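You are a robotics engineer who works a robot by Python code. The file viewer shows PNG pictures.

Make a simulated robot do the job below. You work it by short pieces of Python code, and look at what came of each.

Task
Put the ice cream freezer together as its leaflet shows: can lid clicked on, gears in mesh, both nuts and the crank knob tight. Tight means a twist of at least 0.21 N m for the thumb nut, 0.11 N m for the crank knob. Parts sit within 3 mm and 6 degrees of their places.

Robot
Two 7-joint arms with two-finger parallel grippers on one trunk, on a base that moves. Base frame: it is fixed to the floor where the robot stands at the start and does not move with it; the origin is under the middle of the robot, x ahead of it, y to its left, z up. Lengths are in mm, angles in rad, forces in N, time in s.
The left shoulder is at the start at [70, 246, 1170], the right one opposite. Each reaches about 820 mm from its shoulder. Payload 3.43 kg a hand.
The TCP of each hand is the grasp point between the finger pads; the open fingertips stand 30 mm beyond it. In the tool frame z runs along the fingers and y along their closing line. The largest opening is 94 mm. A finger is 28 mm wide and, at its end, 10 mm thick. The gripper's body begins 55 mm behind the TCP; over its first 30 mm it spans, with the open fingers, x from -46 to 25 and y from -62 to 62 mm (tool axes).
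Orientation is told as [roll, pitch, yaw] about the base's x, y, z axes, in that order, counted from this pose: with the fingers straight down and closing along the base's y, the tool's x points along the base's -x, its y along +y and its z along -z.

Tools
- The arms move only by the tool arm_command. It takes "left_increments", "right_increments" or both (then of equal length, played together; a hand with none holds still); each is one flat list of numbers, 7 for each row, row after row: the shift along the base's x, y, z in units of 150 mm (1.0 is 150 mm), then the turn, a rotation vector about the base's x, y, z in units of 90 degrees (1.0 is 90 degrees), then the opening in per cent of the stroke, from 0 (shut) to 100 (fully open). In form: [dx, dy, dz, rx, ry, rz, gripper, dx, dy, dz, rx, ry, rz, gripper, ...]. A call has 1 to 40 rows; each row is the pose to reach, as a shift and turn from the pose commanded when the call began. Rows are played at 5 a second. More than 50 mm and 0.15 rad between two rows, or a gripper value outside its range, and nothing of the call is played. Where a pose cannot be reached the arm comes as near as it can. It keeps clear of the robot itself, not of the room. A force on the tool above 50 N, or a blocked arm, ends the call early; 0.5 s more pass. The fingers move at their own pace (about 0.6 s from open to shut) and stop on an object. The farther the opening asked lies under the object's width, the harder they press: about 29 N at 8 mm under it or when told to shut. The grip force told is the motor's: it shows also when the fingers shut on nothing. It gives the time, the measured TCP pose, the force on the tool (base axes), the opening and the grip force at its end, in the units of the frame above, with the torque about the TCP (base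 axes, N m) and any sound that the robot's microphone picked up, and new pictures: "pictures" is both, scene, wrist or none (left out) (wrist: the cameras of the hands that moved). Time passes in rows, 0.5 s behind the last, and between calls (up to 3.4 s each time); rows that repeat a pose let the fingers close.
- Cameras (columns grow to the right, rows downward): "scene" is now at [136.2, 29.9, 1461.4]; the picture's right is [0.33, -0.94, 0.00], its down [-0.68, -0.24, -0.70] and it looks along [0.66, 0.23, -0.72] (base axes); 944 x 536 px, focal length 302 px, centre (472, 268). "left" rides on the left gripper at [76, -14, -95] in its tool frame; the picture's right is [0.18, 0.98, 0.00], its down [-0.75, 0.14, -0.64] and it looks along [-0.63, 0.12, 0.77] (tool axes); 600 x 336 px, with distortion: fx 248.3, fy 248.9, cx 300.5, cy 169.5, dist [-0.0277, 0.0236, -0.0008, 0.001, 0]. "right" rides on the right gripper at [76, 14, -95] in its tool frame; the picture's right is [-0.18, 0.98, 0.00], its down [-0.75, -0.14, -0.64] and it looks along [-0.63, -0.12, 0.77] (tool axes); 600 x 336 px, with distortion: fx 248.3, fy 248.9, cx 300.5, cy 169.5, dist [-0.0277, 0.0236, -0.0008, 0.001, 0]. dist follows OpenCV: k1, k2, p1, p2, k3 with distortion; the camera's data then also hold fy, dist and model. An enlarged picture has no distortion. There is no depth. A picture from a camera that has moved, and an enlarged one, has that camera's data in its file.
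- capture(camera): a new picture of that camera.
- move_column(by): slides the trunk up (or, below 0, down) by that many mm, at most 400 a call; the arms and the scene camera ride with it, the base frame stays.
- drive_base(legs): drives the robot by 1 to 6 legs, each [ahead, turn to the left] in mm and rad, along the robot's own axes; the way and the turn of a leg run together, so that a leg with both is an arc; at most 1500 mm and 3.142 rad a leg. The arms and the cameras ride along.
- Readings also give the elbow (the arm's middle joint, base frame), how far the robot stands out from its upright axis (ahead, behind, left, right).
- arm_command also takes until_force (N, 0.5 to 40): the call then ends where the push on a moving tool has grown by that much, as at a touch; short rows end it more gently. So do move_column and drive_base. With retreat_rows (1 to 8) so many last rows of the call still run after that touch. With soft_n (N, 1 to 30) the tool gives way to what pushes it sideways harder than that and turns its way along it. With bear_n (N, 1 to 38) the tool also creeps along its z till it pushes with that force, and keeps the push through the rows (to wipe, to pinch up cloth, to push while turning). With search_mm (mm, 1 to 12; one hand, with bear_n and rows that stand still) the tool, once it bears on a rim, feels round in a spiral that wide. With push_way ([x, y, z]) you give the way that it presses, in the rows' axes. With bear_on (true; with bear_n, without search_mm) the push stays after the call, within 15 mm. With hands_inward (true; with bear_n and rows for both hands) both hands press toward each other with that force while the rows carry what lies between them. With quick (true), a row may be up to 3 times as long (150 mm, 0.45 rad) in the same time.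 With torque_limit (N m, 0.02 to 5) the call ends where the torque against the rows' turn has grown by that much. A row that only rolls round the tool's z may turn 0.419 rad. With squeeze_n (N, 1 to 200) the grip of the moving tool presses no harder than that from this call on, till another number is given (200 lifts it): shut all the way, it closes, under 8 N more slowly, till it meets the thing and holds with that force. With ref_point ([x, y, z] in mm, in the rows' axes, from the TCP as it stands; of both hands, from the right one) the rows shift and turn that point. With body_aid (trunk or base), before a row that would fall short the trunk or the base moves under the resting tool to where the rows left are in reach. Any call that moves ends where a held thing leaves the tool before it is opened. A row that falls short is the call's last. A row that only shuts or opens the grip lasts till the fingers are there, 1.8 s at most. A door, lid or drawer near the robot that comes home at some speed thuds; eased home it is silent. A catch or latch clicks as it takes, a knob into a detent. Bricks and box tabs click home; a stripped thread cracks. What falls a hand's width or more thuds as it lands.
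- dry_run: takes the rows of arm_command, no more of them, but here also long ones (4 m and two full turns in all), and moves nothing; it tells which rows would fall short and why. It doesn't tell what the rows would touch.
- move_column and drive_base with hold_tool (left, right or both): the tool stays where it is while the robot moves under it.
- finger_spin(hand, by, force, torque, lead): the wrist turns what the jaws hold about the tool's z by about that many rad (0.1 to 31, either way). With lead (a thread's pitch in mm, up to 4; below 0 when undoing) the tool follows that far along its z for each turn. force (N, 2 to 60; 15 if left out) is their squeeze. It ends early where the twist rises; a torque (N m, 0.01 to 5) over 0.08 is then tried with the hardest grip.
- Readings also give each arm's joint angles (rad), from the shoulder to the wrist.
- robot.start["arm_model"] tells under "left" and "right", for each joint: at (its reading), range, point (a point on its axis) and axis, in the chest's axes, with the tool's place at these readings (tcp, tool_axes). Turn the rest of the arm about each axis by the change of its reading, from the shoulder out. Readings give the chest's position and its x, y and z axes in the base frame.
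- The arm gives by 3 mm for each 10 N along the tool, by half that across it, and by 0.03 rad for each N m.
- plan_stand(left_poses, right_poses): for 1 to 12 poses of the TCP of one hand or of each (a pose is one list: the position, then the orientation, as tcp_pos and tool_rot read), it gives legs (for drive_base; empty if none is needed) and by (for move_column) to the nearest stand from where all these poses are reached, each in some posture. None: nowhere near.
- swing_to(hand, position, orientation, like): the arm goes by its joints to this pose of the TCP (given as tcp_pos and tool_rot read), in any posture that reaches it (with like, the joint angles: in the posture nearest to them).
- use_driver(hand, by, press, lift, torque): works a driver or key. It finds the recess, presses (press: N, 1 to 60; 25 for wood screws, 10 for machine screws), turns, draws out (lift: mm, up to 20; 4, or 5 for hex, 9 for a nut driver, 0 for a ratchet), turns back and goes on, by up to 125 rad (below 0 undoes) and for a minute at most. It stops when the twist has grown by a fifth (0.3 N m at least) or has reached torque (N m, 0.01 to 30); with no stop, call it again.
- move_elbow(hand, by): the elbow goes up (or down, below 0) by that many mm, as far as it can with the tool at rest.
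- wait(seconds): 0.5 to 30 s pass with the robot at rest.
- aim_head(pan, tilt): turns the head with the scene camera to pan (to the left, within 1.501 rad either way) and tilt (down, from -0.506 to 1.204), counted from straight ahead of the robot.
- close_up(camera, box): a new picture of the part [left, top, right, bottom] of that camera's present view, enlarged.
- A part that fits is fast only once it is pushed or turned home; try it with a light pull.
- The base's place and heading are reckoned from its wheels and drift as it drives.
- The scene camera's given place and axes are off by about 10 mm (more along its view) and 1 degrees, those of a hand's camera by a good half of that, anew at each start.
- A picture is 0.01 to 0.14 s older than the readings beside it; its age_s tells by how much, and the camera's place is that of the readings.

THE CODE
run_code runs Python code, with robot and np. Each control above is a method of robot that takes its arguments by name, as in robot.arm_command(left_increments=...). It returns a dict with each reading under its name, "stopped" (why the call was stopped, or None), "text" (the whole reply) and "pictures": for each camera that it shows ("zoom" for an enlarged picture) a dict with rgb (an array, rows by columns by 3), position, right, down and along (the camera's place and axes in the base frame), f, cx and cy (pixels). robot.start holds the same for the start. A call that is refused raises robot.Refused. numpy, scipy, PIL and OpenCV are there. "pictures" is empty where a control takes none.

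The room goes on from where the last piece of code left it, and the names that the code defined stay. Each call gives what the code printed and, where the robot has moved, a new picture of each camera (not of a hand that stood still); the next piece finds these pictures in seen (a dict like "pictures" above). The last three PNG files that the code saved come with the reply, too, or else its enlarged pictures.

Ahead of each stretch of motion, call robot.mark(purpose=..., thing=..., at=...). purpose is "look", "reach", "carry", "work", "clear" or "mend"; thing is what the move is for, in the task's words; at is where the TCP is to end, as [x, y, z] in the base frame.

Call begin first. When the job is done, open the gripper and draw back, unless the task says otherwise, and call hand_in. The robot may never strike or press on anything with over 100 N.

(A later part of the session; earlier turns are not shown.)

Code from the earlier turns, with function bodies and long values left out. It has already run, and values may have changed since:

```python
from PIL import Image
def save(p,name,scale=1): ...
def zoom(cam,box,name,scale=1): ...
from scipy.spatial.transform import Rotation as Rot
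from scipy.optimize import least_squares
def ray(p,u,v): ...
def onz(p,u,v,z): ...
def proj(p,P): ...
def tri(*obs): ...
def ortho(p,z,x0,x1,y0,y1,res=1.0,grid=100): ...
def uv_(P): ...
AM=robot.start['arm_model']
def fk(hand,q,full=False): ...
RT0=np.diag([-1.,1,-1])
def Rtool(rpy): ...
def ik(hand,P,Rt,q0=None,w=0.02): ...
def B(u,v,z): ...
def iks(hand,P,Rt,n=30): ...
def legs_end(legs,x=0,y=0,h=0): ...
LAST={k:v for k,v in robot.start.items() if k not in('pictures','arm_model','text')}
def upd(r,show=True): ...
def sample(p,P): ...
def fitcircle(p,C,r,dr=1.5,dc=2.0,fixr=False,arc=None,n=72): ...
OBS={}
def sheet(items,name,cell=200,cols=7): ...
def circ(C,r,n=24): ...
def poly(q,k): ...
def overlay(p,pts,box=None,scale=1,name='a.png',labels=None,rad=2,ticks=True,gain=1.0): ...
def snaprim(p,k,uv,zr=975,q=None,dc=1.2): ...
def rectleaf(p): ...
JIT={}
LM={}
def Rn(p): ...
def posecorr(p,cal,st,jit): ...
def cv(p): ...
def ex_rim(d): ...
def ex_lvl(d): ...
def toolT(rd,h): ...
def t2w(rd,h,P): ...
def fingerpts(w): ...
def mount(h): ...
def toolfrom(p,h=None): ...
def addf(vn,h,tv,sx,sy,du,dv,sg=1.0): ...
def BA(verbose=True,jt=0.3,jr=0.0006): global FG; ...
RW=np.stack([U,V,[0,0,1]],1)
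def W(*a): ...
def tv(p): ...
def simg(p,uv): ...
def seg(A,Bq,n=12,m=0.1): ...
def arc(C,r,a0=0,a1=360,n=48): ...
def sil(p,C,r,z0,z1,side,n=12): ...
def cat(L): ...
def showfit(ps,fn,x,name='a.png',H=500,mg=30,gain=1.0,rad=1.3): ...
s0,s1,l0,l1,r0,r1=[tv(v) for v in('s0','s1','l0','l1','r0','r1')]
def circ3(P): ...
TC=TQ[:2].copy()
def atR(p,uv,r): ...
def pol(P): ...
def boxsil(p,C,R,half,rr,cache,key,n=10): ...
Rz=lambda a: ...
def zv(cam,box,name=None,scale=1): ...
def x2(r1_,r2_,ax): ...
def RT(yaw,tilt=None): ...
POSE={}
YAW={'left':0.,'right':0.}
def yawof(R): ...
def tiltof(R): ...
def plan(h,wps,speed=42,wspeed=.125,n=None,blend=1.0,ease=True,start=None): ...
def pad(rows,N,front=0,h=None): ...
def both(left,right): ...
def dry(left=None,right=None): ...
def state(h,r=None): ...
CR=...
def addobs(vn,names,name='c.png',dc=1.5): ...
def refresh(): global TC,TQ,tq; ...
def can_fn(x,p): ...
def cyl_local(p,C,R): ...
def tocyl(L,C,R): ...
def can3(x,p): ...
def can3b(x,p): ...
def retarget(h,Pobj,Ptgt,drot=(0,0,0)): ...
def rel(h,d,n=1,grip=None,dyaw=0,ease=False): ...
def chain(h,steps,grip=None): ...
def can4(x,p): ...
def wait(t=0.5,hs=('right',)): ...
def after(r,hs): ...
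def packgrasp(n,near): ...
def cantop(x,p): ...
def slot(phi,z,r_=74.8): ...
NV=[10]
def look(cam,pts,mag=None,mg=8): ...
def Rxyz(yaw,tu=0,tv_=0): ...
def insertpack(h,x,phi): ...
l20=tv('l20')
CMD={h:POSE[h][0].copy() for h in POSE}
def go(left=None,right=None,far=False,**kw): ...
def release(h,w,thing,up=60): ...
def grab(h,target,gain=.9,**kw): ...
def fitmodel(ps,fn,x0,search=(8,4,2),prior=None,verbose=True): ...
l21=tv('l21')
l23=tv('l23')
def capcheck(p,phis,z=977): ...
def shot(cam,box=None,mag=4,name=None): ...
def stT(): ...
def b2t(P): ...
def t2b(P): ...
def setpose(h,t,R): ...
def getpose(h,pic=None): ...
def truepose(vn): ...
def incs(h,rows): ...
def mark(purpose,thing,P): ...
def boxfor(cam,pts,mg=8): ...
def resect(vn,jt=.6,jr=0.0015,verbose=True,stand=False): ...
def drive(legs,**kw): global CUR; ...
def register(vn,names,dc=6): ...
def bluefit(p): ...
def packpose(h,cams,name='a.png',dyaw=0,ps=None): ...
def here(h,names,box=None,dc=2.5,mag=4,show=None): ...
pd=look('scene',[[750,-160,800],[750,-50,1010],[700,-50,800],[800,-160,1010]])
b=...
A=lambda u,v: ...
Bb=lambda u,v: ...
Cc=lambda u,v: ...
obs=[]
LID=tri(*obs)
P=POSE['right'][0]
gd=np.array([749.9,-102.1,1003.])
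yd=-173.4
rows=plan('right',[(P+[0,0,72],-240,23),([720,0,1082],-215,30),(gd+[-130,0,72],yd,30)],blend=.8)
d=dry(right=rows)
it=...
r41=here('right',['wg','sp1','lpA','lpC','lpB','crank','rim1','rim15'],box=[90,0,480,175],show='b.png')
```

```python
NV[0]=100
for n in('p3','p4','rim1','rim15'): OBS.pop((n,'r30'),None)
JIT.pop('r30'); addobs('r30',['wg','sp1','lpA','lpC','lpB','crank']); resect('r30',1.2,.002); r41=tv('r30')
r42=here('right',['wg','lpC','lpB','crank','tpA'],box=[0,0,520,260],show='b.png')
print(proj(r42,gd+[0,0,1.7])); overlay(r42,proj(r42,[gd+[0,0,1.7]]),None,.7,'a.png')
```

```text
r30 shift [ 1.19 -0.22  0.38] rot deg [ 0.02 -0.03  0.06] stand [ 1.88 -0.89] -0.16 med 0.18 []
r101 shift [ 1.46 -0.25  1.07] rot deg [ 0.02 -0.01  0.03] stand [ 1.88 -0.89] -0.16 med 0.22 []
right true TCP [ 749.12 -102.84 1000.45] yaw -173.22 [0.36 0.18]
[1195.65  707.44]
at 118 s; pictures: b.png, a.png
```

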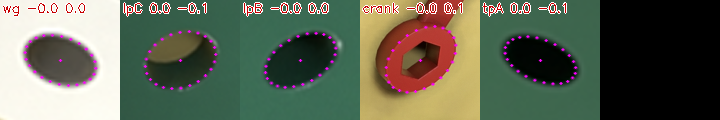

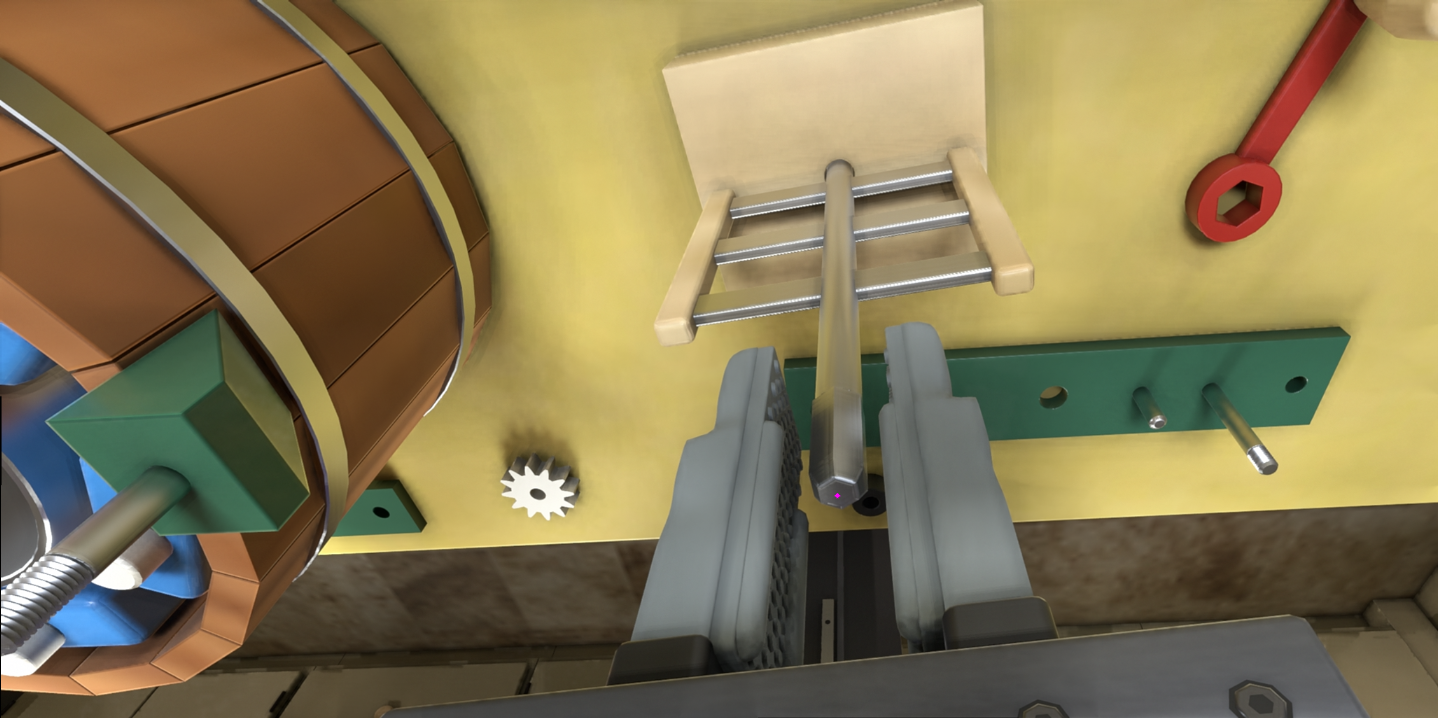

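```python
OFF={h:np.zeros(3) for h in POSE}
def getpose(h,pic=None):
    pic=pic or robot.capture(camera=h)['pictures'][h]
    t,R=toolfrom(pic,h); t2,R2=toolT(LAST,h)
    setpose(h,.75*t+.25*t2,Rot.from_rotvec(Rot.from_matrix(R2@R.T).as_rotvec()*.25).as_matrix()@R)
    RAW[h]=POSE[h][0].copy(); POSE[h]=(POSE[h][0]+OFF[h],POSE[h][1]); return POSE[h]
RAW={}
_tp=POSE['right'][0].copy(); _R=POSE['right'][1]; getpose('right'); getpose('left'); OFF['right']=_tp-RAW['right']; POSE['right']=(_tp,_R); print(OFF)
_here=here
def here(h,*a,**k):
    p=_here(h,*a,**k); OFF[h]=POSE[h][0]-RAW[h]; return p
r=grab('right',[749.8,-102.1,1000.5])
DT=np.array([749.93,-102.05,1004.7])-POSE['right'][0]
P=POSE['right'][0]; hv=np.r_[TC,1186]
rows=plan('right',[(P+[0,0,45],yd),(P+[10,10,130],yd),([795,0,1202],-177),([785,110,1204],-180),(hv+[0,0,18],-180),(hv,-180)],speed=34,blend=.6)
d=dry(right=rows)
if 'every row' in d['text'] and 6<r['right_gripper_width']<12:
    mark('carry','dasher',hv); r=go(right=rows)
    sd=look('scene',[[747,100,980],[747,210,980],[747,100,1190],[747,210,1190]],mg=15); 
    rd_=here('right',['rim10','rim11','rim7','rim15','rim16','tpC','tpP','sp1','lpA'],box=[130,0,540,230],show='c.png')
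    save(sd,'a.png'); save(rd_,'b.png',.9)
```

```text
{'left': array([0., 0., 0.]), 'right': array([ 1.41, -0.4 ,  0.73])}
right: P[ 749.17 -102.96 1000.53] yaw -173.27 tilt[0.22 0.19] w 9.6 gf 29.1 F[ 0.11 -0.26  0.5 ] T[-0.11 -0.02 -0.03] q[1.9  0.69 1.31 2.13 1.26 1.67 0.78] elb[ 664. -425. 1246.]
t 119.0 chest z 1169.8 stopped: 
  lag right [-2.14 -0.46 -3.2 ] miss [ 0.05 -0.11  0.08]
{'right': 15} every row is in reach
right: P[ 748.33  155.92 1187.91] yaw -180.15 tilt[-0.02 -0.21] w 9.9 gf 28.9 F[ 0.69 -0.16 -2.  ] T[-0.02  0.02  0.05] q[ 2.19 -0.25  1.52  1.09  1.5   2.05  0.67] elb[ 655. -162. 1325.]
t 122.5 chest z 1169.8 stopped: 
  lag right [-1.12 -0.24 -1.29] miss [1.03 0.21 1.91]
r103 shift [ 1.21 -0.98  0.01] rot deg [ 0.02 -0.03  0.11] stand [ 1.88 -0.89] -0.16 med 0.36 []
right true TCP [ 747.88  155.2  1186.94] yaw -180.06 [-0.03 -0.27]
at 123 s; pictures: scene, right, c.png, a.png, b.png
```

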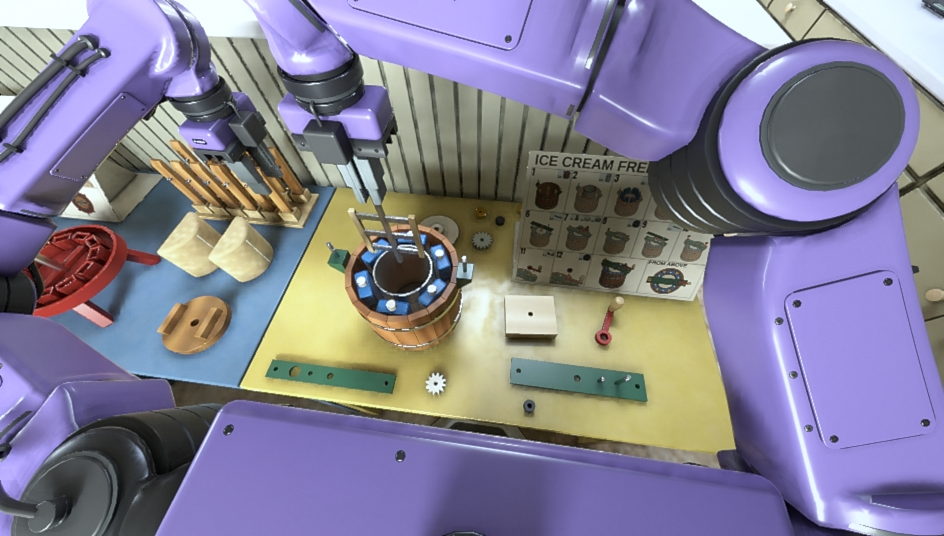

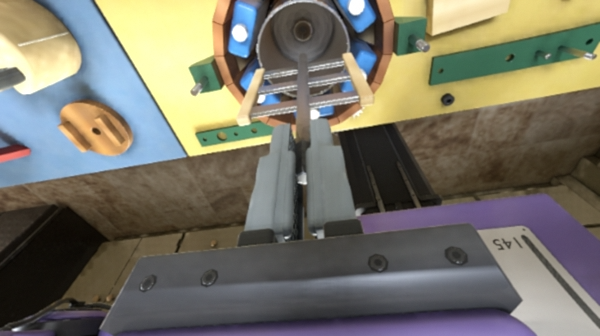

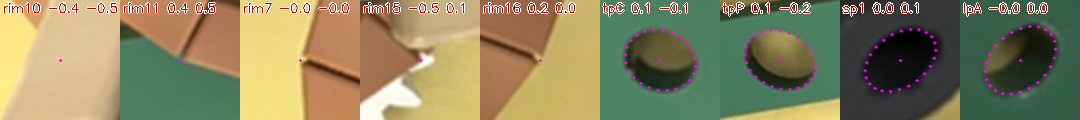

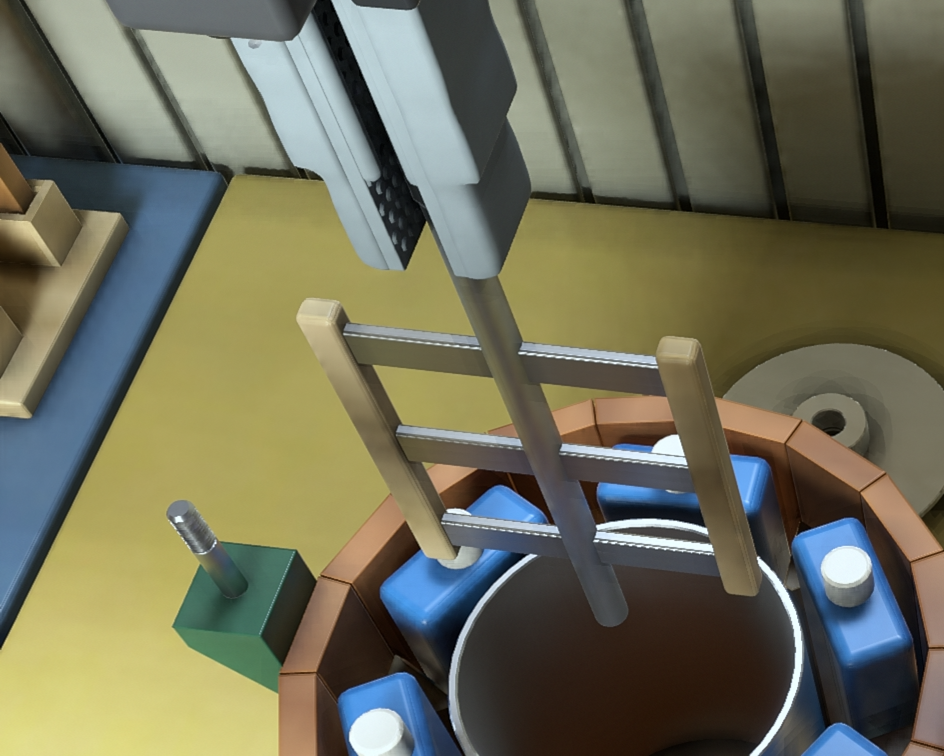

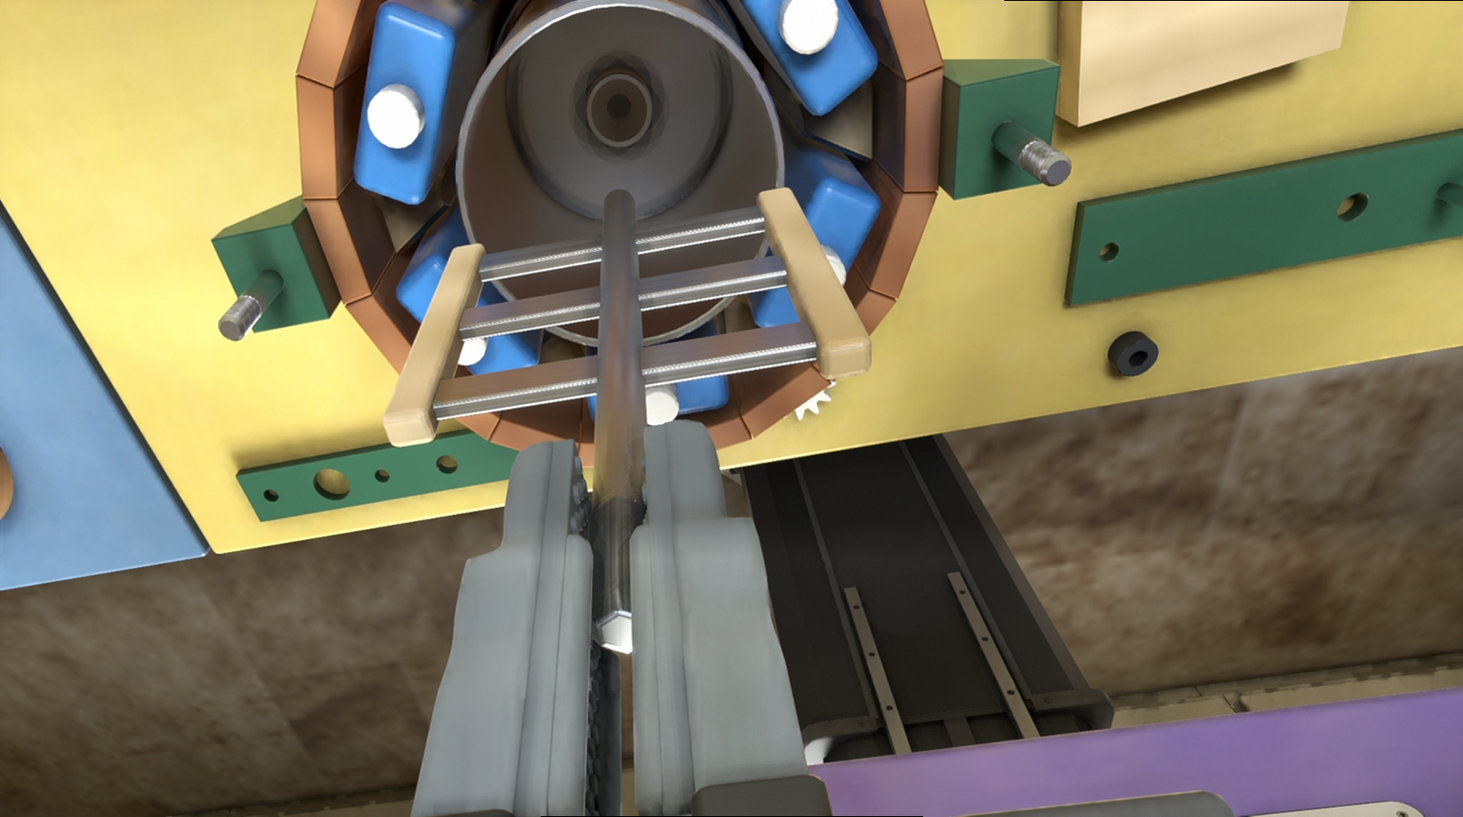

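```python
OBS.pop(('rim10',rd_['name']))
def dfn(x,p):
    C=x[:3]; R=Rot.from_rotvec(np.radians([x[3],x[4],0])).as_matrix(); q=cyl_local(p,C,R); d=np.degrees(np.arctan2(-q['position'][1],-q['position'][0]))
    L=[sil(q,[0,0],x[5],a,b_,s,n) for s in(-1,1) for a,b_,n in((3,26,8),(45,62,5),(85,100,5),(125,150,8))]+[arc([0,0,0],x[5],d+120,d+240,10)]
    return tocyl(L,C,R)
F,_=tri((sd,611,613),(rd_,619/.9,205/.9)); print(F,_)
x=fitmodel([sd,rd_],dfn,np.r_[F,0,0,5],search=(8,4,2)); showfit([sd,rd_],dfn,x,'a.png',600); DF=x
print('top',x[:3]+Rxyz(0,x[3],x[4])[:,2]*(POSE['right'][0][2]+DT[2]-x[2]),POSE['right'][0]+[-DT[0]*0,0,DT[2]])
for z in (828,831): print('socket',fitcircle(rd_,onz(rd_,619/.9,106/.9,z),5.3,dr=.6,dc=1)[:2],fitcircle(rd_,onz(rd_,619/.9,110/.9,z+3),16,dr=1,dc=1)[:2])
print('can rim',fitcircle(rd_,[*TC,967],54.7,dr=.5,dc=1.5)[:2])
print('studL',tri((sd,180,508),(rd_,233/.9,326/.9),(l23,100/.75,403/.75)),'studR',tri((rd_,1054/.9,168/.9),(r35,1092/.6,362/.6),(s1,*b(1349,354)) if callable(b) else (s1,500+1349/1.6,400+354/1.6)))
```

```text
[750.44 155.15 993.15] [0.2, 0.2]
[750.34 155.03 993.74  -0.09  -0.4    5.  ] med res 0.26 n 119
top [ 748.97  155.36 1191.11] [ 747.88  155.2  1191.12]
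socket (array([747.52, 155.13, 828.  ]), np.float64(5.2466343850565345)) (array([746.18, 155.15, 831.  ]), np.float64(14.832810634445803))
socket (array([748.06, 155.03, 831.  ]), np.float64(5.201248483381148)) (array([746.72, 155.1 , 834.  ]), np.float64(14.750885567006945))
can rim (array([747.44, 155.09, 967.  ]), np.float64(55.090261611070936))
studL (array([ 747.46,  273.15, 1029.61]), [0.3, 1.1, 1.0]) studR (array([ 747.8 ,   37.6 , 1029.31]), [0.9, 1.0, 0.3])
at 123 s; pictures: a.png
```

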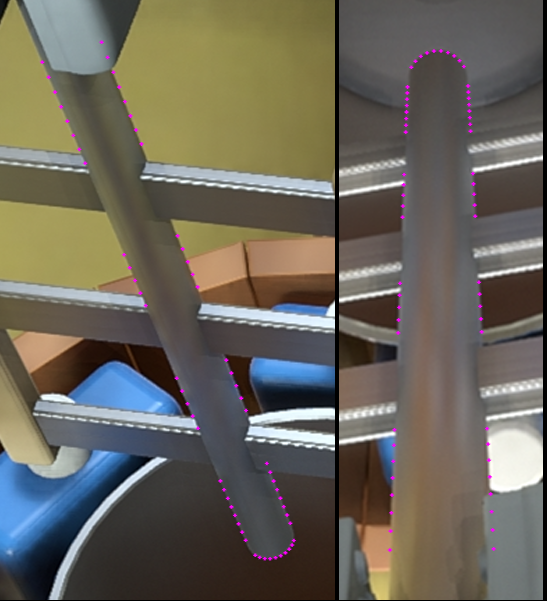

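```python
CC=np.array([747.4,155.1]); dr=(.09,.4,0)
w1=retarget('right',x[:3],[*CC,975],dr); w2=retarget('right',x[:3],[*CC,842],dr)
FT=POSE['right'][1].T@(x[:3]-POSE['right'][0])
mark('carry','dasher',w2[0]-[0,0,18])
r=go(right=plan('right',[w1,w2],speed=24,blend=.5))
p=here('right',['rim10','rim11','rim12','rim14','rim15','rim16','tpP','sp1','lpA'],box=[60,0,600,230],show='c.png')
P,R=POSE['right']; print('foot',P+R@FT)
uv=proj(p,P+R@FT); overlay(p,[uv],[uv[0]-150,max(0,uv[1]-100),uv[0]+150,uv[1]+150],3,'a.png',gain=1.6)
```

```text
right: P[ 747.67  154.81 1034.97] yaw -180.01 tilt[-0.17  0.31] w 9.9 gf 29.1 F[ 0.6  -0.12 -1.6 ] T[ 0.02 -0.03 -0.02] q[ 1.9  -0.21  1.43  1.32  1.4   1.75  0.96] elb[ 696. -174. 1257.]
t 124.8 chest z 1169.8 stopped: 
  lag right [ 0.26 -0.4  -1.53] miss [ 1.38 -0.15 -0.24]
r104 shift [-0.28  0.14  0.32] rot deg [ 0.09 -0.02 -0.04] stand [ 1.88 -0.89] -0.16 med 0.83 [('lpA', np.float64(4.7))]
right true TCP [ 746.53  156.21 1035.19] yaw -180.05 [-0.09  0.29]
foot [747.08 155.81 841.98]
at 125 s; pictures: scene, right, c.png, a.png
```

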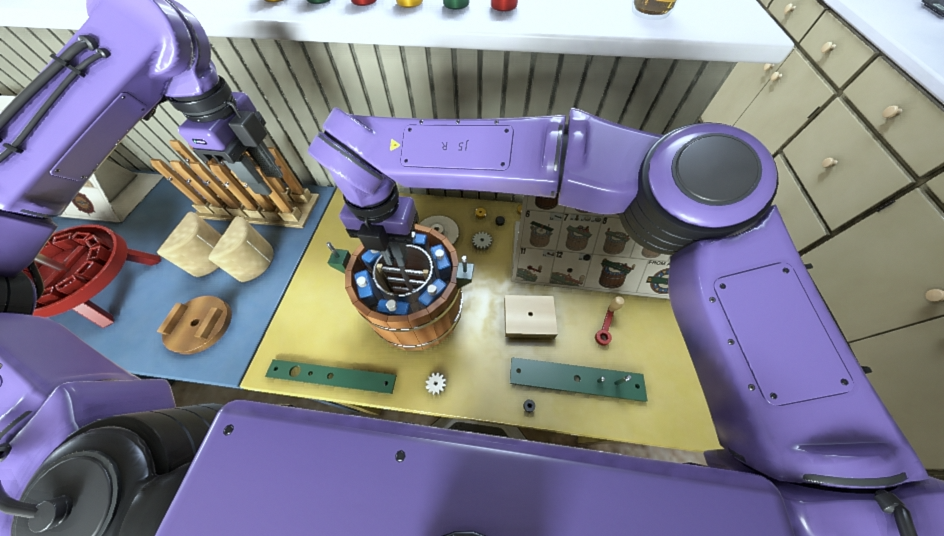

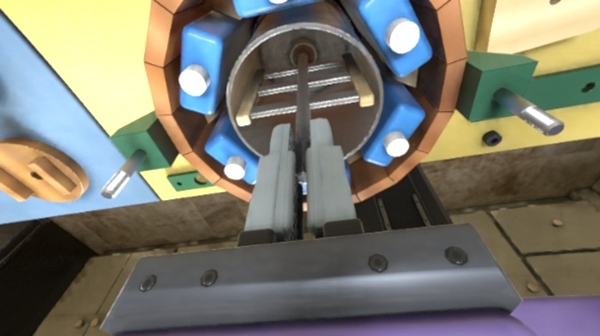

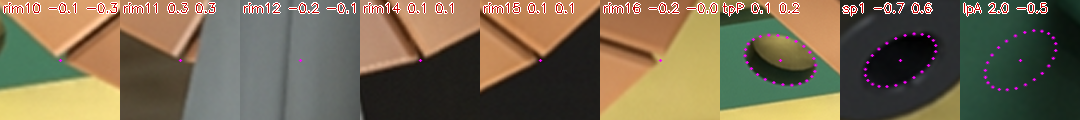

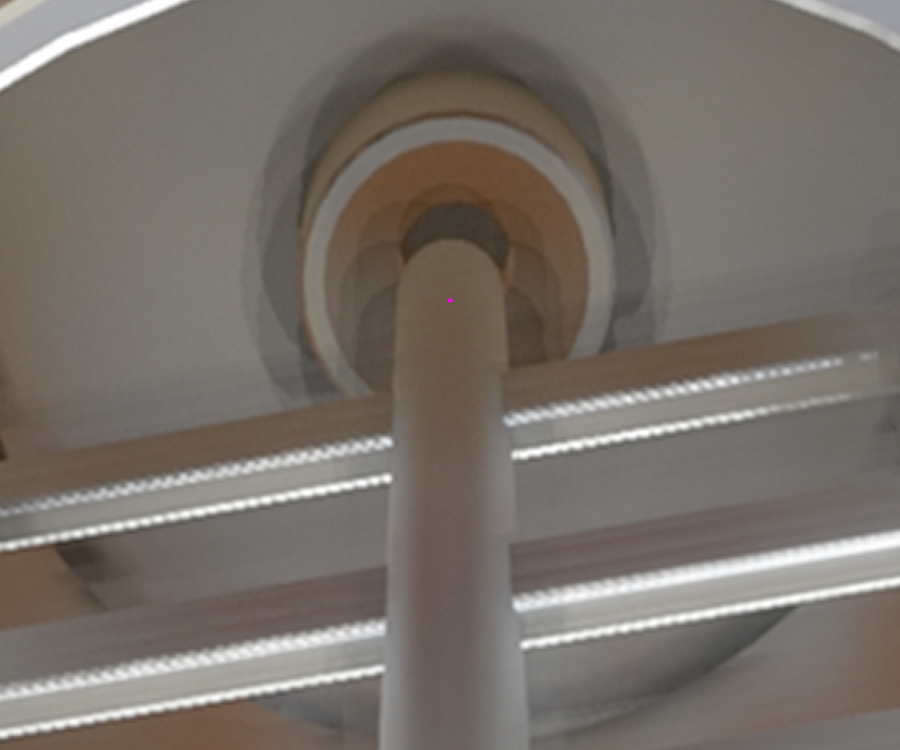

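```python
for n in('rim12','lpA'): OBS.pop((n,p['name']))
r=go(right=chain('right',[([.3,-.5,-5],1),([0,0,-18],5)]),until_force=6)
P,R=POSE['right']; print('foot',P+R@FT)
```

```text
right: P[ 745.96  157.82 1019.32] yaw -180.03 tilt[-0.16  0.42] w 9.9 gf 28.5 F[-0.45 -0.04 -2.  ] T[-0.04  0.01  0.02] q[ 1.87 -0.21  1.41  1.33  1.39  1.72  0.98] elb[ 695. -172. 1249.]
t 126.6 chest z 1169.6 stopped: stopped in row 6 (right hand): the force on the tool changed by as much as was asked; the commanded pose now l
foot [746.08 157.18 826.11]
at 127 s; pictures: scene, right
```

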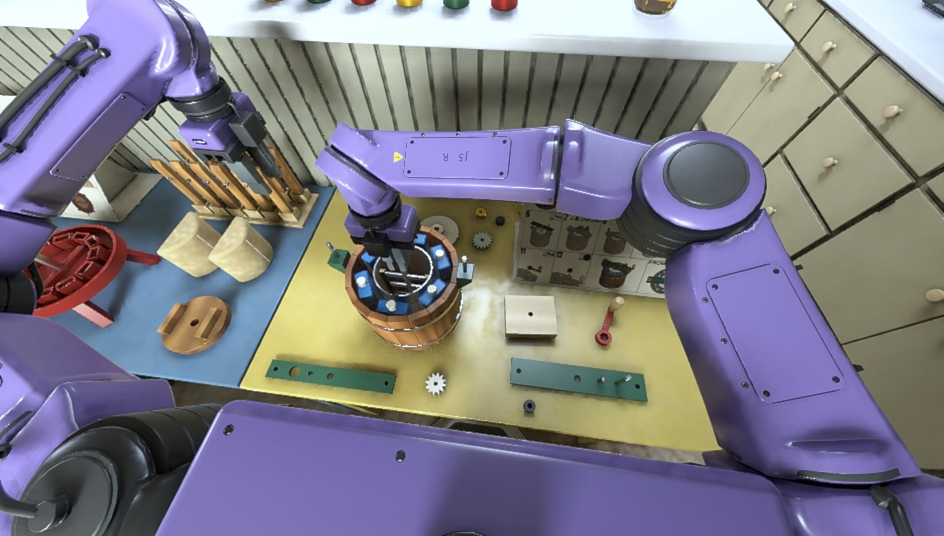

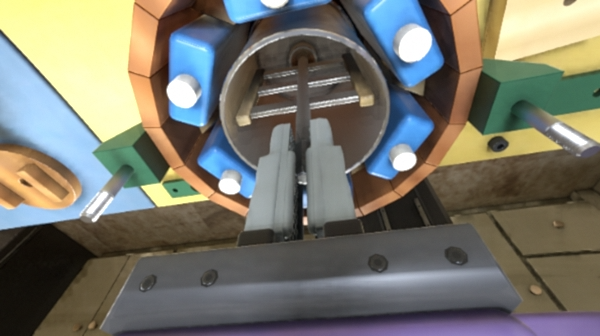

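```python
p=here('right',['rim10','rim11','rim14','rim15','rim16','rim7','sp1'],box=[100,0,540,230],show='c.png',mag=5)
P,R=POSE['right']; print('foot',P+R@FT)
uv=proj(p,P+R@FT); overlay(p,[uv,proj(p,[*CC,825])],[uv[0]-150,max(0,uv[1]-100),uv[0]+150,uv[1]+150],3,'a.png',gain=1.6)
```

```text
r105 shift [ 0.17 -1.22 -1.09] rot deg [-0.12 -0.03 -0.04] stand [ 1.88 -0.89] -0.16 med 0.53 []
right true TCP [ 746.43  156.16 1018.23] yaw -180.00 [-0.27  0.36]
foot [746.74 155.19 825.02]
at 127 s; pictures: c.png, a.png
```

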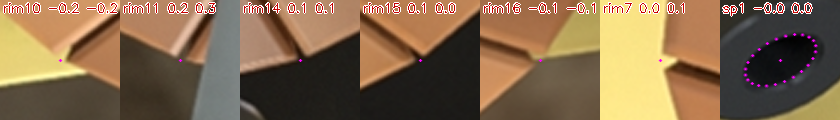

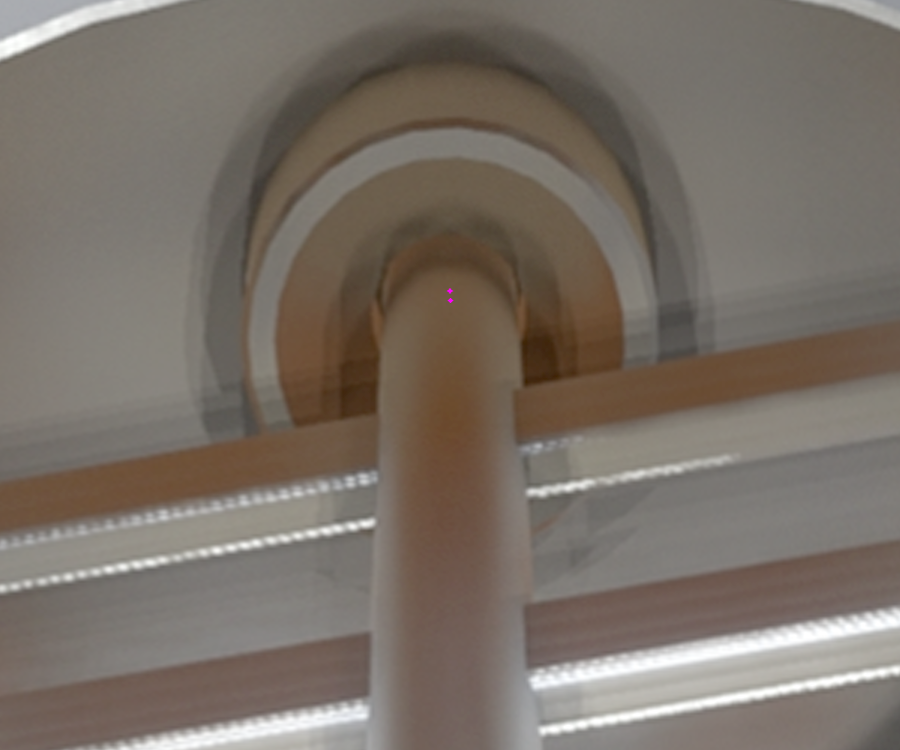

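```python
r=release('right',26,'dasher'); P=POSE['right'][0]
lpc=uv_(LM['lpC']); print(lpc,uv_(LM['lpA']),uv_(LM['lpB']))
rows=plan('right',[(P+[0,0,62],-180,26),([735,0,1085],-180,50),([665,-170,1010],-180,70)],blend=.7)
d=dry(right=rows)
if 'every row' in d['text']:
    mark('reach','lower plate',[665,-170,1010]); r=go(right=rows,far=True)
def lidfn(x,p):
    C=x[:2]; d=np.degrees(np.arctan2(C[1]-p['position'][1],C[0]-p['position'][0]))
    return [arc([*C,x[2]],x[3],d-80,d+80,24),arc([*C,x[2]],x[3],d+110,d+250,16),arc([*C,x[4]],x[3],d+120,d+240,16),arc([*C,x[4]],x[5],d-80,d+80,36),arc([*C,x[6]],x[5],d+110,d+250,36),arc([*C,x[2]],x[7],0,360,24)]
ps=[r1,l21,l23,r35]
x=fitmodel(ps,lidfn,[959.7,150,822.4,16.5,811,55,808,7.3],search=(8,4,2)); LD=x; showfit([r1,l23,r35],lidfn,x,'a.png',520,rad=1)
```

```text
right: P[ 745.94  156.36 1017.79] yaw -180.17 tilt[-0.18  0.38] w 25.6 gf 0.2 F[ 0.37 -0.15 -0.3 ] T[-0.01  0.01 -0.05] q[ 1.87 -0.21  1.41  1.33  1.39  1.72  0.98] elb[ 695. -172. 1249.]
t 127.2 chest z 1169.8 stopped:  left_mean force: [0.23, -0.16, 0.32] right_mean force: [0.06, 0.16, -0.8]
  lag right [-0.49  0.2  -0.44] miss [-0.49  0.2  -0.44]
[ 630.6  -203.24  808.68] [629.96 -85.36 808.67] [ 631.27 -321.28  808.67]
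{'right': 12} every row is in reach
right: P[ 665.54 -172.79 1008.39] yaw -180.10 tilt[0.07 0.27] w 70.1 gf 0.0 F[-0.13 -0.06 -0.5 ] T[-0.01  0.01  0.01] q[2.02 1.02 1.27 2.51 1.25 1.73 0.91] elb[ 598. -496. 1241.]
t 130.7 chest z 1169.8 stopped: 
  lag right [ 0.54 -2.79 -1.61] miss [ 0.54 -2.79 -1.61]
[959.72 149.99 822.32  16.87 809.65  56.8  805.95   7.35] med res 0.24 n 590
at 131 s; pictures: scene, right, a.png
```

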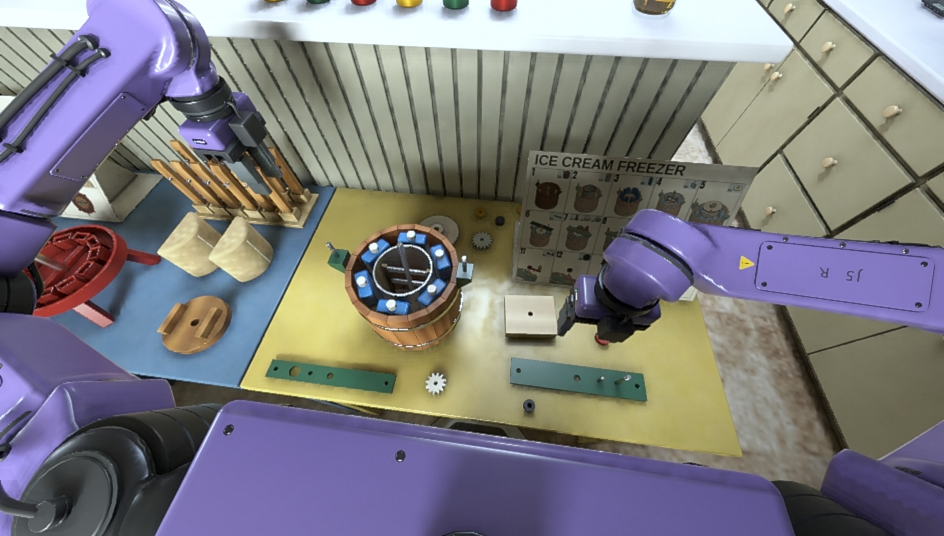

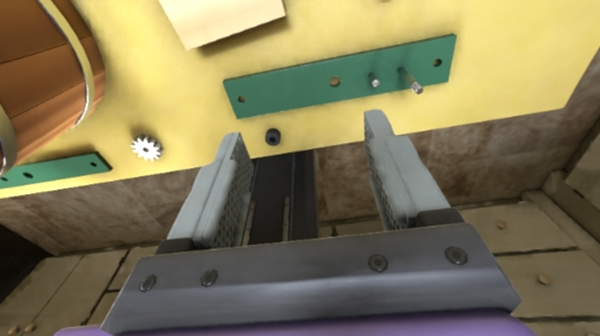

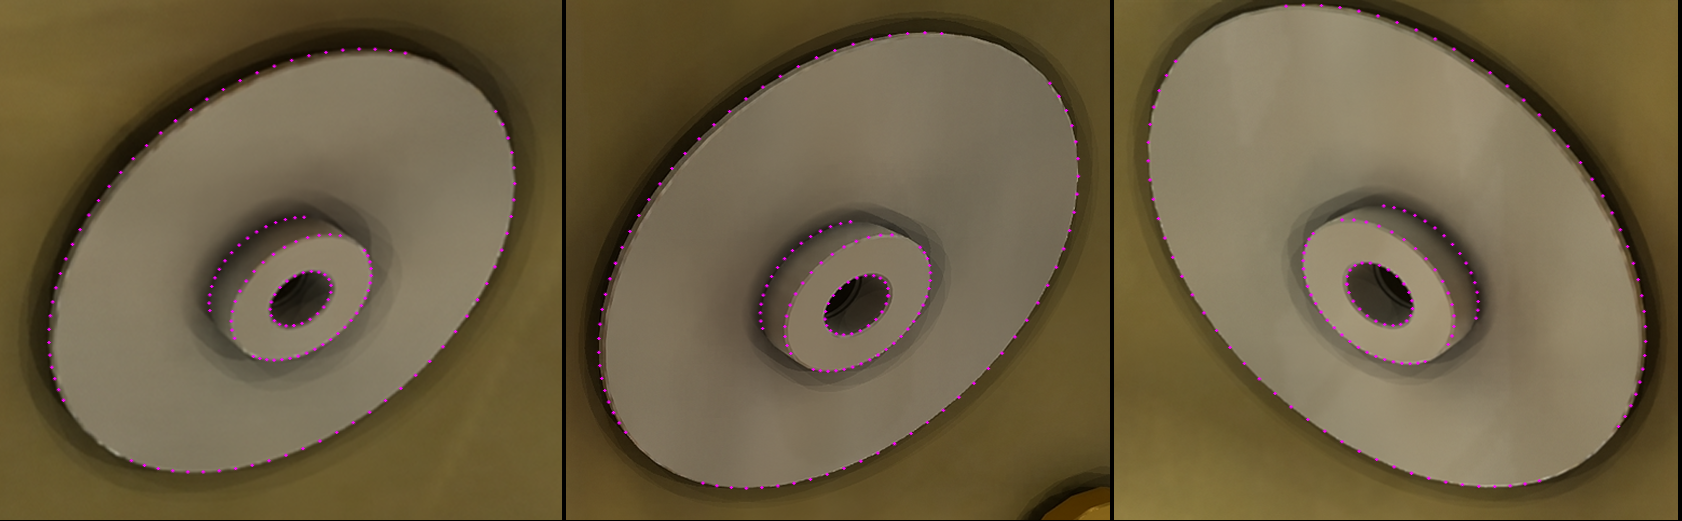

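```python
s50=look('scene',[slot(a,z,125) for a in range(0,360,45) for z in(971,1030)])
l50=look('left',[[747,155,1022],[747,155,960],[747,274,1030],[700,100,970],[800,100,970]],mag=5)
uv=proj(s50,[*CC,1022.3]); ims=[overlay(s50,[uv],[uv[0]-120,uv[1]-100,uv[0]+180,uv[1]+200],2.5,None)]
uv=proj(l50,[*CC,1022.3]); ims.append(overlay(l50,[uv],[uv[0]-150,uv[1]-200,uv[0]+150,uv[1]+100],2.5,None)); Image.fromarray(np.hstack([i[:749] for i in ims])).save('a.png')
def chestT():
    C=np.array(LAST['chest axes']).T; return b2t(LAST['chest position']),RW.T@stT()[0]@C
def armpts(h,q,ch=None):
    c,C=ch or chestT(); P,R,pts=fk(h,q,True); return C@P+c,C@R,pts@C.T+c
def ikt(h,P,R,q0,ch=None,w=.02):
    c,C=ch or chestT(); return ik(h,C.T@(np.array(P)-c),C.T@R,q0,w)
gl=np.array([959.7,150,810+1.5+30])
q=np.array(LAST['left_joint angles']); print(q,armpts('left',q)[2][[1,3,5]])
for P,y in(([880,300,1100],-120),(gl+[0,0,220],-150),(gl+[0,0,100],-150),(gl,-150)):
    q,e=ikt('left',P,RT(y),q); print(q,round(e,1),armpts('left',q)[2][[3,5]].round().tolist())
```

```text
[ 1.79  1.31  1.68  1.75 -0.55 -2.4  -0.2 ] [[ 428.3   226.74 1169.89]
 [ 525.56  499.87 1195.59]
 [ 824.19  387.28 1300.21]]
[ 1.67  1.02  1.78  1.63 -0.62 -2.36 -0.6 ] 0.0 [[601.0, 460.0, 1193.0], [880.0, 300.0, 1290.0]]
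[ 1.54  0.49  1.86  1.24 -0.84 -2.3  -1.06] 0.0 [[696.0, 342.0, 1171.0], [960.0, 150.0, 1251.0]]
[ 1.32  0.51  1.85  1.27 -1.15 -2.03 -1.23] 0.0 [[687.0, 346.0, 1112.0], [960.0, 150.0, 1131.0]]
[ 1.17  0.46  1.81  1.16 -1.36 -1.79 -1.4 ] 0.0 [[681.0, 333.0, 1071.0], [960.0, 150.0, 1031.0]]
at 131 s; pictures: a.png
```

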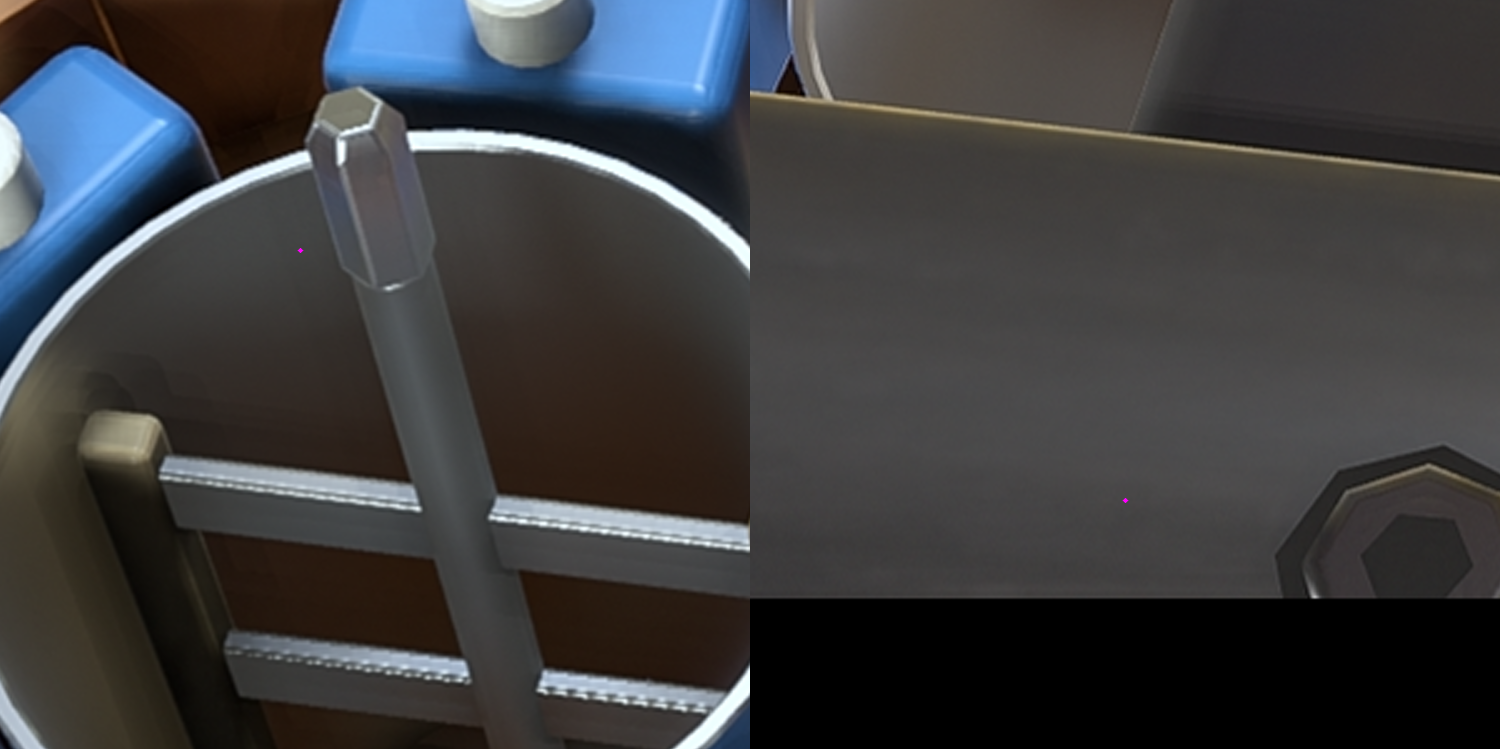

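```python
def ik_elbow(h,P,R,E,q0,ch=None):
    c,C=ch or chestT(); rg=np.array(AM[h]['range'])
    def f(q):
        p,r,pts=armpts(h,q,(c,C)); return np.r_[p-P,200*Rot.from_matrix(r@R.T).as_rotvec(),.01*(pts[3]-E)]
    s=least_squares(f,np.clip(q0,rg[:,0]+.06,rg[:,1]-.06),bounds=(rg[:,0]+.05,rg[:,1]-.05)); return s.x,np.linalg.norm(s.fun[:6])
q0=np.array(LAST['left_joint angles']); pre=gl+[-10,5,230]
q1,e=ik_elbow('left',pre,RT(-150),np.array([650,260,1400]),q0); print(q1,e)
for t in np.linspace(0,1,7):
    P,R,pts=armpts('left',q0+(q1-q0)*t); print(P.round(),round(yawof(R)),tiltof(R).round(),pts[3].round(),pts[5].round())
q=q1
for P in(gl+[0,0,150],gl+[0,0,70],gl):
    q,e=ikt('left',P,RT(-150),q); print(q,round(e,1),armpts('left',q)[2][[3,5]].round().tolist())
```

```text
[ 2.4   0.11  0.36  1.3   0.05 -1.39 -1.89] 0.0036757701040677085
[ 824.  389. 1110.] -90 [ 0. -0. -0.] [ 526.  500. 1196.] [ 824.  387. 1300.]
[ 844.  303. 1088.] -108 [-6.  8. -0.] [ 574.  474. 1216.] [ 869.  324. 1275.]
[ 853.  235. 1070.] -121 [-9. 14. -0.] [ 613.  440. 1243.] [ 898.  263. 1252.]
[ 861.  185. 1055.] -131 [-9. 17. -0.] [ 639.  398. 1275.] [ 918.  215. 1234.]
[ 877.  157. 1045.] -139 [-8. 17. -0.] [ 653.  351. 1307.] [ 931.  182. 1225.]
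[ 907.  149. 1046.] -144 [-5. 11. -0.] [ 654.  301. 1338.] [ 942.  164. 1232.]
[ 950.  155. 1072.] -150 [-0. -0.  0.] [ 644.  249. 1364.] [ 950.  155. 1262.]
[ 2.24  0.07  0.34  1.28 -0.02 -1.21 -1.94] 0.0 [[672.0, 241.0, 1329.0], [960.0, 150.0, 1181.0]]
[ 2.09  0.05  0.31  1.25 -0.09 -1.05 -1.99] 0.0 [[694.0, 234.0, 1289.0], [960.0, 150.0, 1101.0]]
[ 1.92  0.02  0.29  1.16 -0.14 -0.94 -2.02] 0.0 [[710.0, 228.0, 1242.0], [960.0, 150.0, 1031.0]]
at 131 s; pictures: none, as the robot has not moved
```

```python
def rpy(R): return [float(a) for a in Rot.from_matrix(stT()[0].T@RW@R@RT0.T).as_euler('xyz')]
def swing(h,P,yaw,q=None,tilt=None):
    r=robot.swing_to(hand=h,position=[float(a) for a in t2b(P)],orientation=rpy(RT(yaw,tilt)),**({'like':[float(a) for a in q]} if q is not None else {}))
    YAW[h]=yaw; OFF[h]=np.zeros(3); after(r,[h]); CMD[h]=np.array(P,float); return r
pre=gl+[-10,5,245]
q1,e=ik_elbow('left',pre,RT(-150),np.array([650,260,1400]),q0)
mark('reach','can lid',pre); r=swing('left',pre,-150,q1)
l51=here('left',['gg','nut1','rim3','rim4','rim5'],box=[0,0,600,300],show='c.png'); overlay(l51,[],None,.65,'a.png',gain=1.3)
```

```text
left: P[ 950.1   154.36 1085.69] yaw -149.88 tilt[ 0.19 -0.  ] w 30.0 gf 0.0 F[-0.69  0.7   0.8 ] T[ 0.02 -0.02  0.02] q[ 2.41  0.12  0.38  1.27  0.05 -1.44 -1.86] elb[ 639.  253. 1366.]
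t 133.2 chest z 1169.5 stopped: 
l108 shift [-0.47  0.51 -0.45] rot deg [ 0.02  0.03 -0.03] stand [ 1.88 -0.89] -0.16 med 0.84 []
left true TCP [ 949.42  154.66 1085.19] yaw -149.92 [0.19 0.01]
at 133 s; pictures: scene, left, c.png, a.png
```

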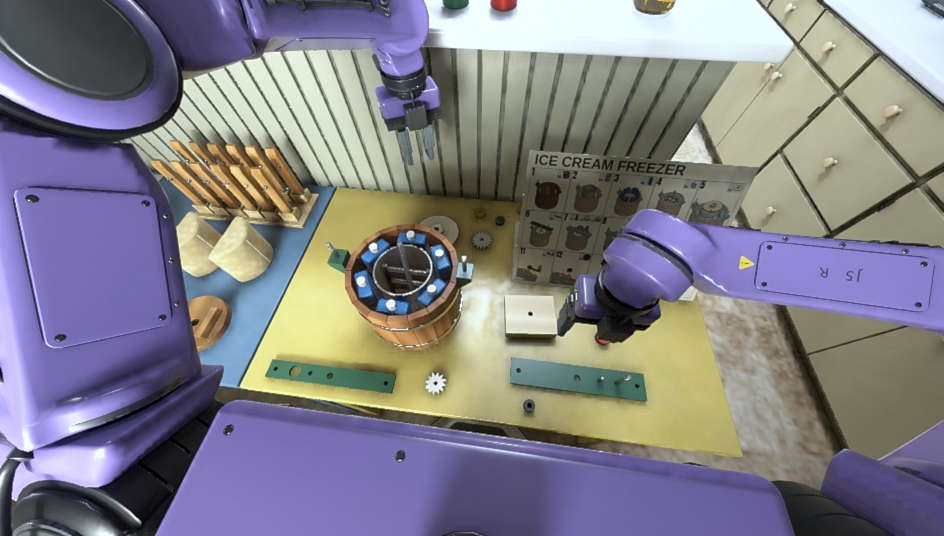

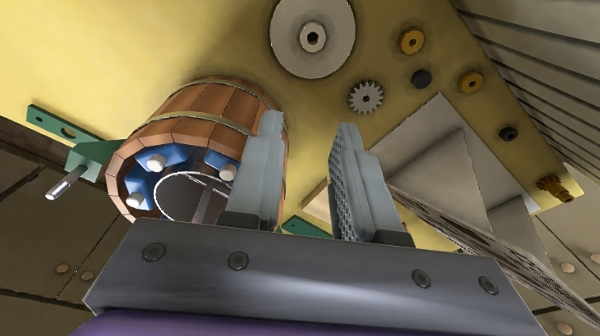

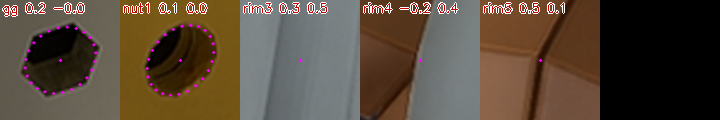

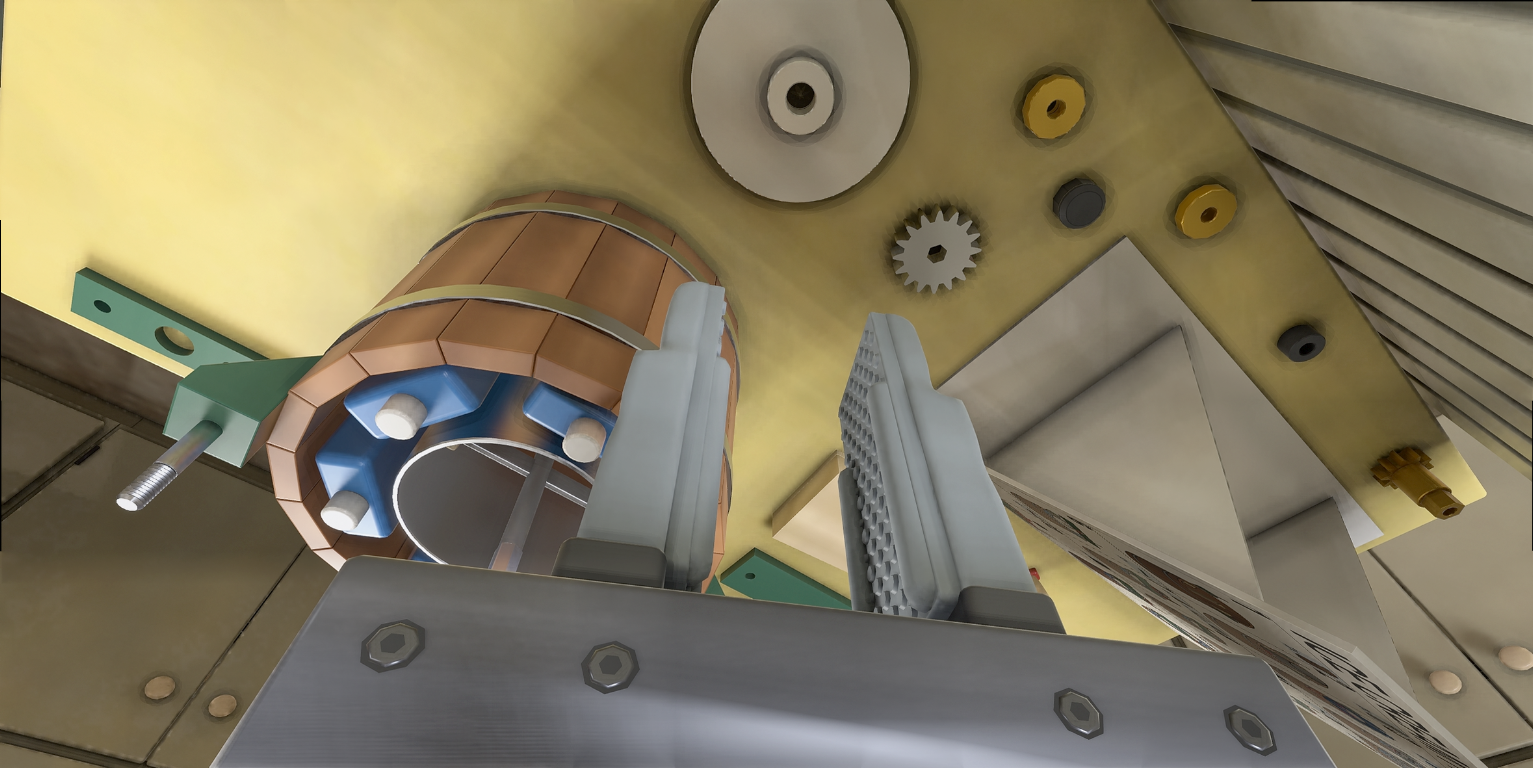

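```python
vn=l51['name']
for n in('rim3','rim4'): OBS.pop((n,vn))
LM['lid']=W(959.72,150,822.35); CR['lid']=7.35
it=addobs(vn,['lid','tpB','tpP','rim6','rim7','rim10','rim11'],dc=2); resect(vn,1.2,.002); l51=tv(vn); truepose(vn); OFF['left']=POSE['left'][0]-RAW['left']
shot('left',[480,110,600,230],6,'l52'); JIT['l52']=JIT[vn]; l52=tv('l52')
print('pinion foot',onz(l51,1402/.65,466/.65,806))
for n,p,(u,v) in(('nut2',l51,(1209/.65,214/.65)),('nut2',l21,(1078/.9,457/.9)),('nut2',l23,(1297/.75,556/.75)),('nut2',l20,(791/1.2,535/1.2)),('sp2',l51,(1306/.65,348/.65)),('sp2',l21,(1054/.9,628/.9)),('sp2',l23,(1245/.75,707/.75)),('sp2',l1,(17/.85,424/.85))):
    CR[n]=4.1 if n=='nut2' else 4.75
    C,rr_,s=fitcircle(p,onz(p,u,v,812.3),CR[n],dr=.3,dc=1.5); uv=proj(p,C); OBS[n,p['name']]=(*uv,1.0); it.append((p,uv,35,[proj(p,circ(C,rr_))],n))
for n in('nut2','sp2'):
    X,e=tri(*[(tv(v),*OBS[n,v][:2]) for m,v in OBS if m==n]); LM[n]=W(X); print(n,X,e)
sheet(it,'c.png',cell=100,cols=15)
sh=look('scene',[[950+a,155+b_,z] for a in(-110,110) for b_ in(-110,110) for z in(1050,1330)])
mark('reach','can lid',gl)
r=go(left=plan('left',[(gl+[0,0,150],-150,50),(gl+[0,0,45],-150,50)],speed=35))
overlay(l52,[],None,1.2,'a.png',gain=1.6); overlay(sh,[],None,1,'b.png')
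```

```text
l108 shift [-0.01  0.82  0.04] rot deg [ 0.    0.1  -0.04] stand [ 1.88 -0.89] -0.16 med 0.34 []
pinion foot [1071.58 -388.9   806.  ]
nut2 [1066.9   -72.27  812.47] [0.2, 0.2, 0.1, 0.2]
sp2 [1066.37 -210.92  812.4 ] [0.1, 0.2, 0.3, 0.3]
left: P[959.71 150.64 886.92] yaw -149.93 tilt[-0.29  0.08] w 50.5 gf 0.0 F[ 0.7   0.16 -0.1 ] T[ 0.    0.   -0.02] q[ 2.02  0.07  0.33  1.22 -0.15 -1.02 -1.98] elb[ 696.  242. 1272.]
t 135.3 chest z 1169.5 stopped: 
  lag left [0.75 0.29 0.19] miss [0.01 0.64 0.42]
at 135 s; pictures: scene, left, c.png, a.png, b.png
```

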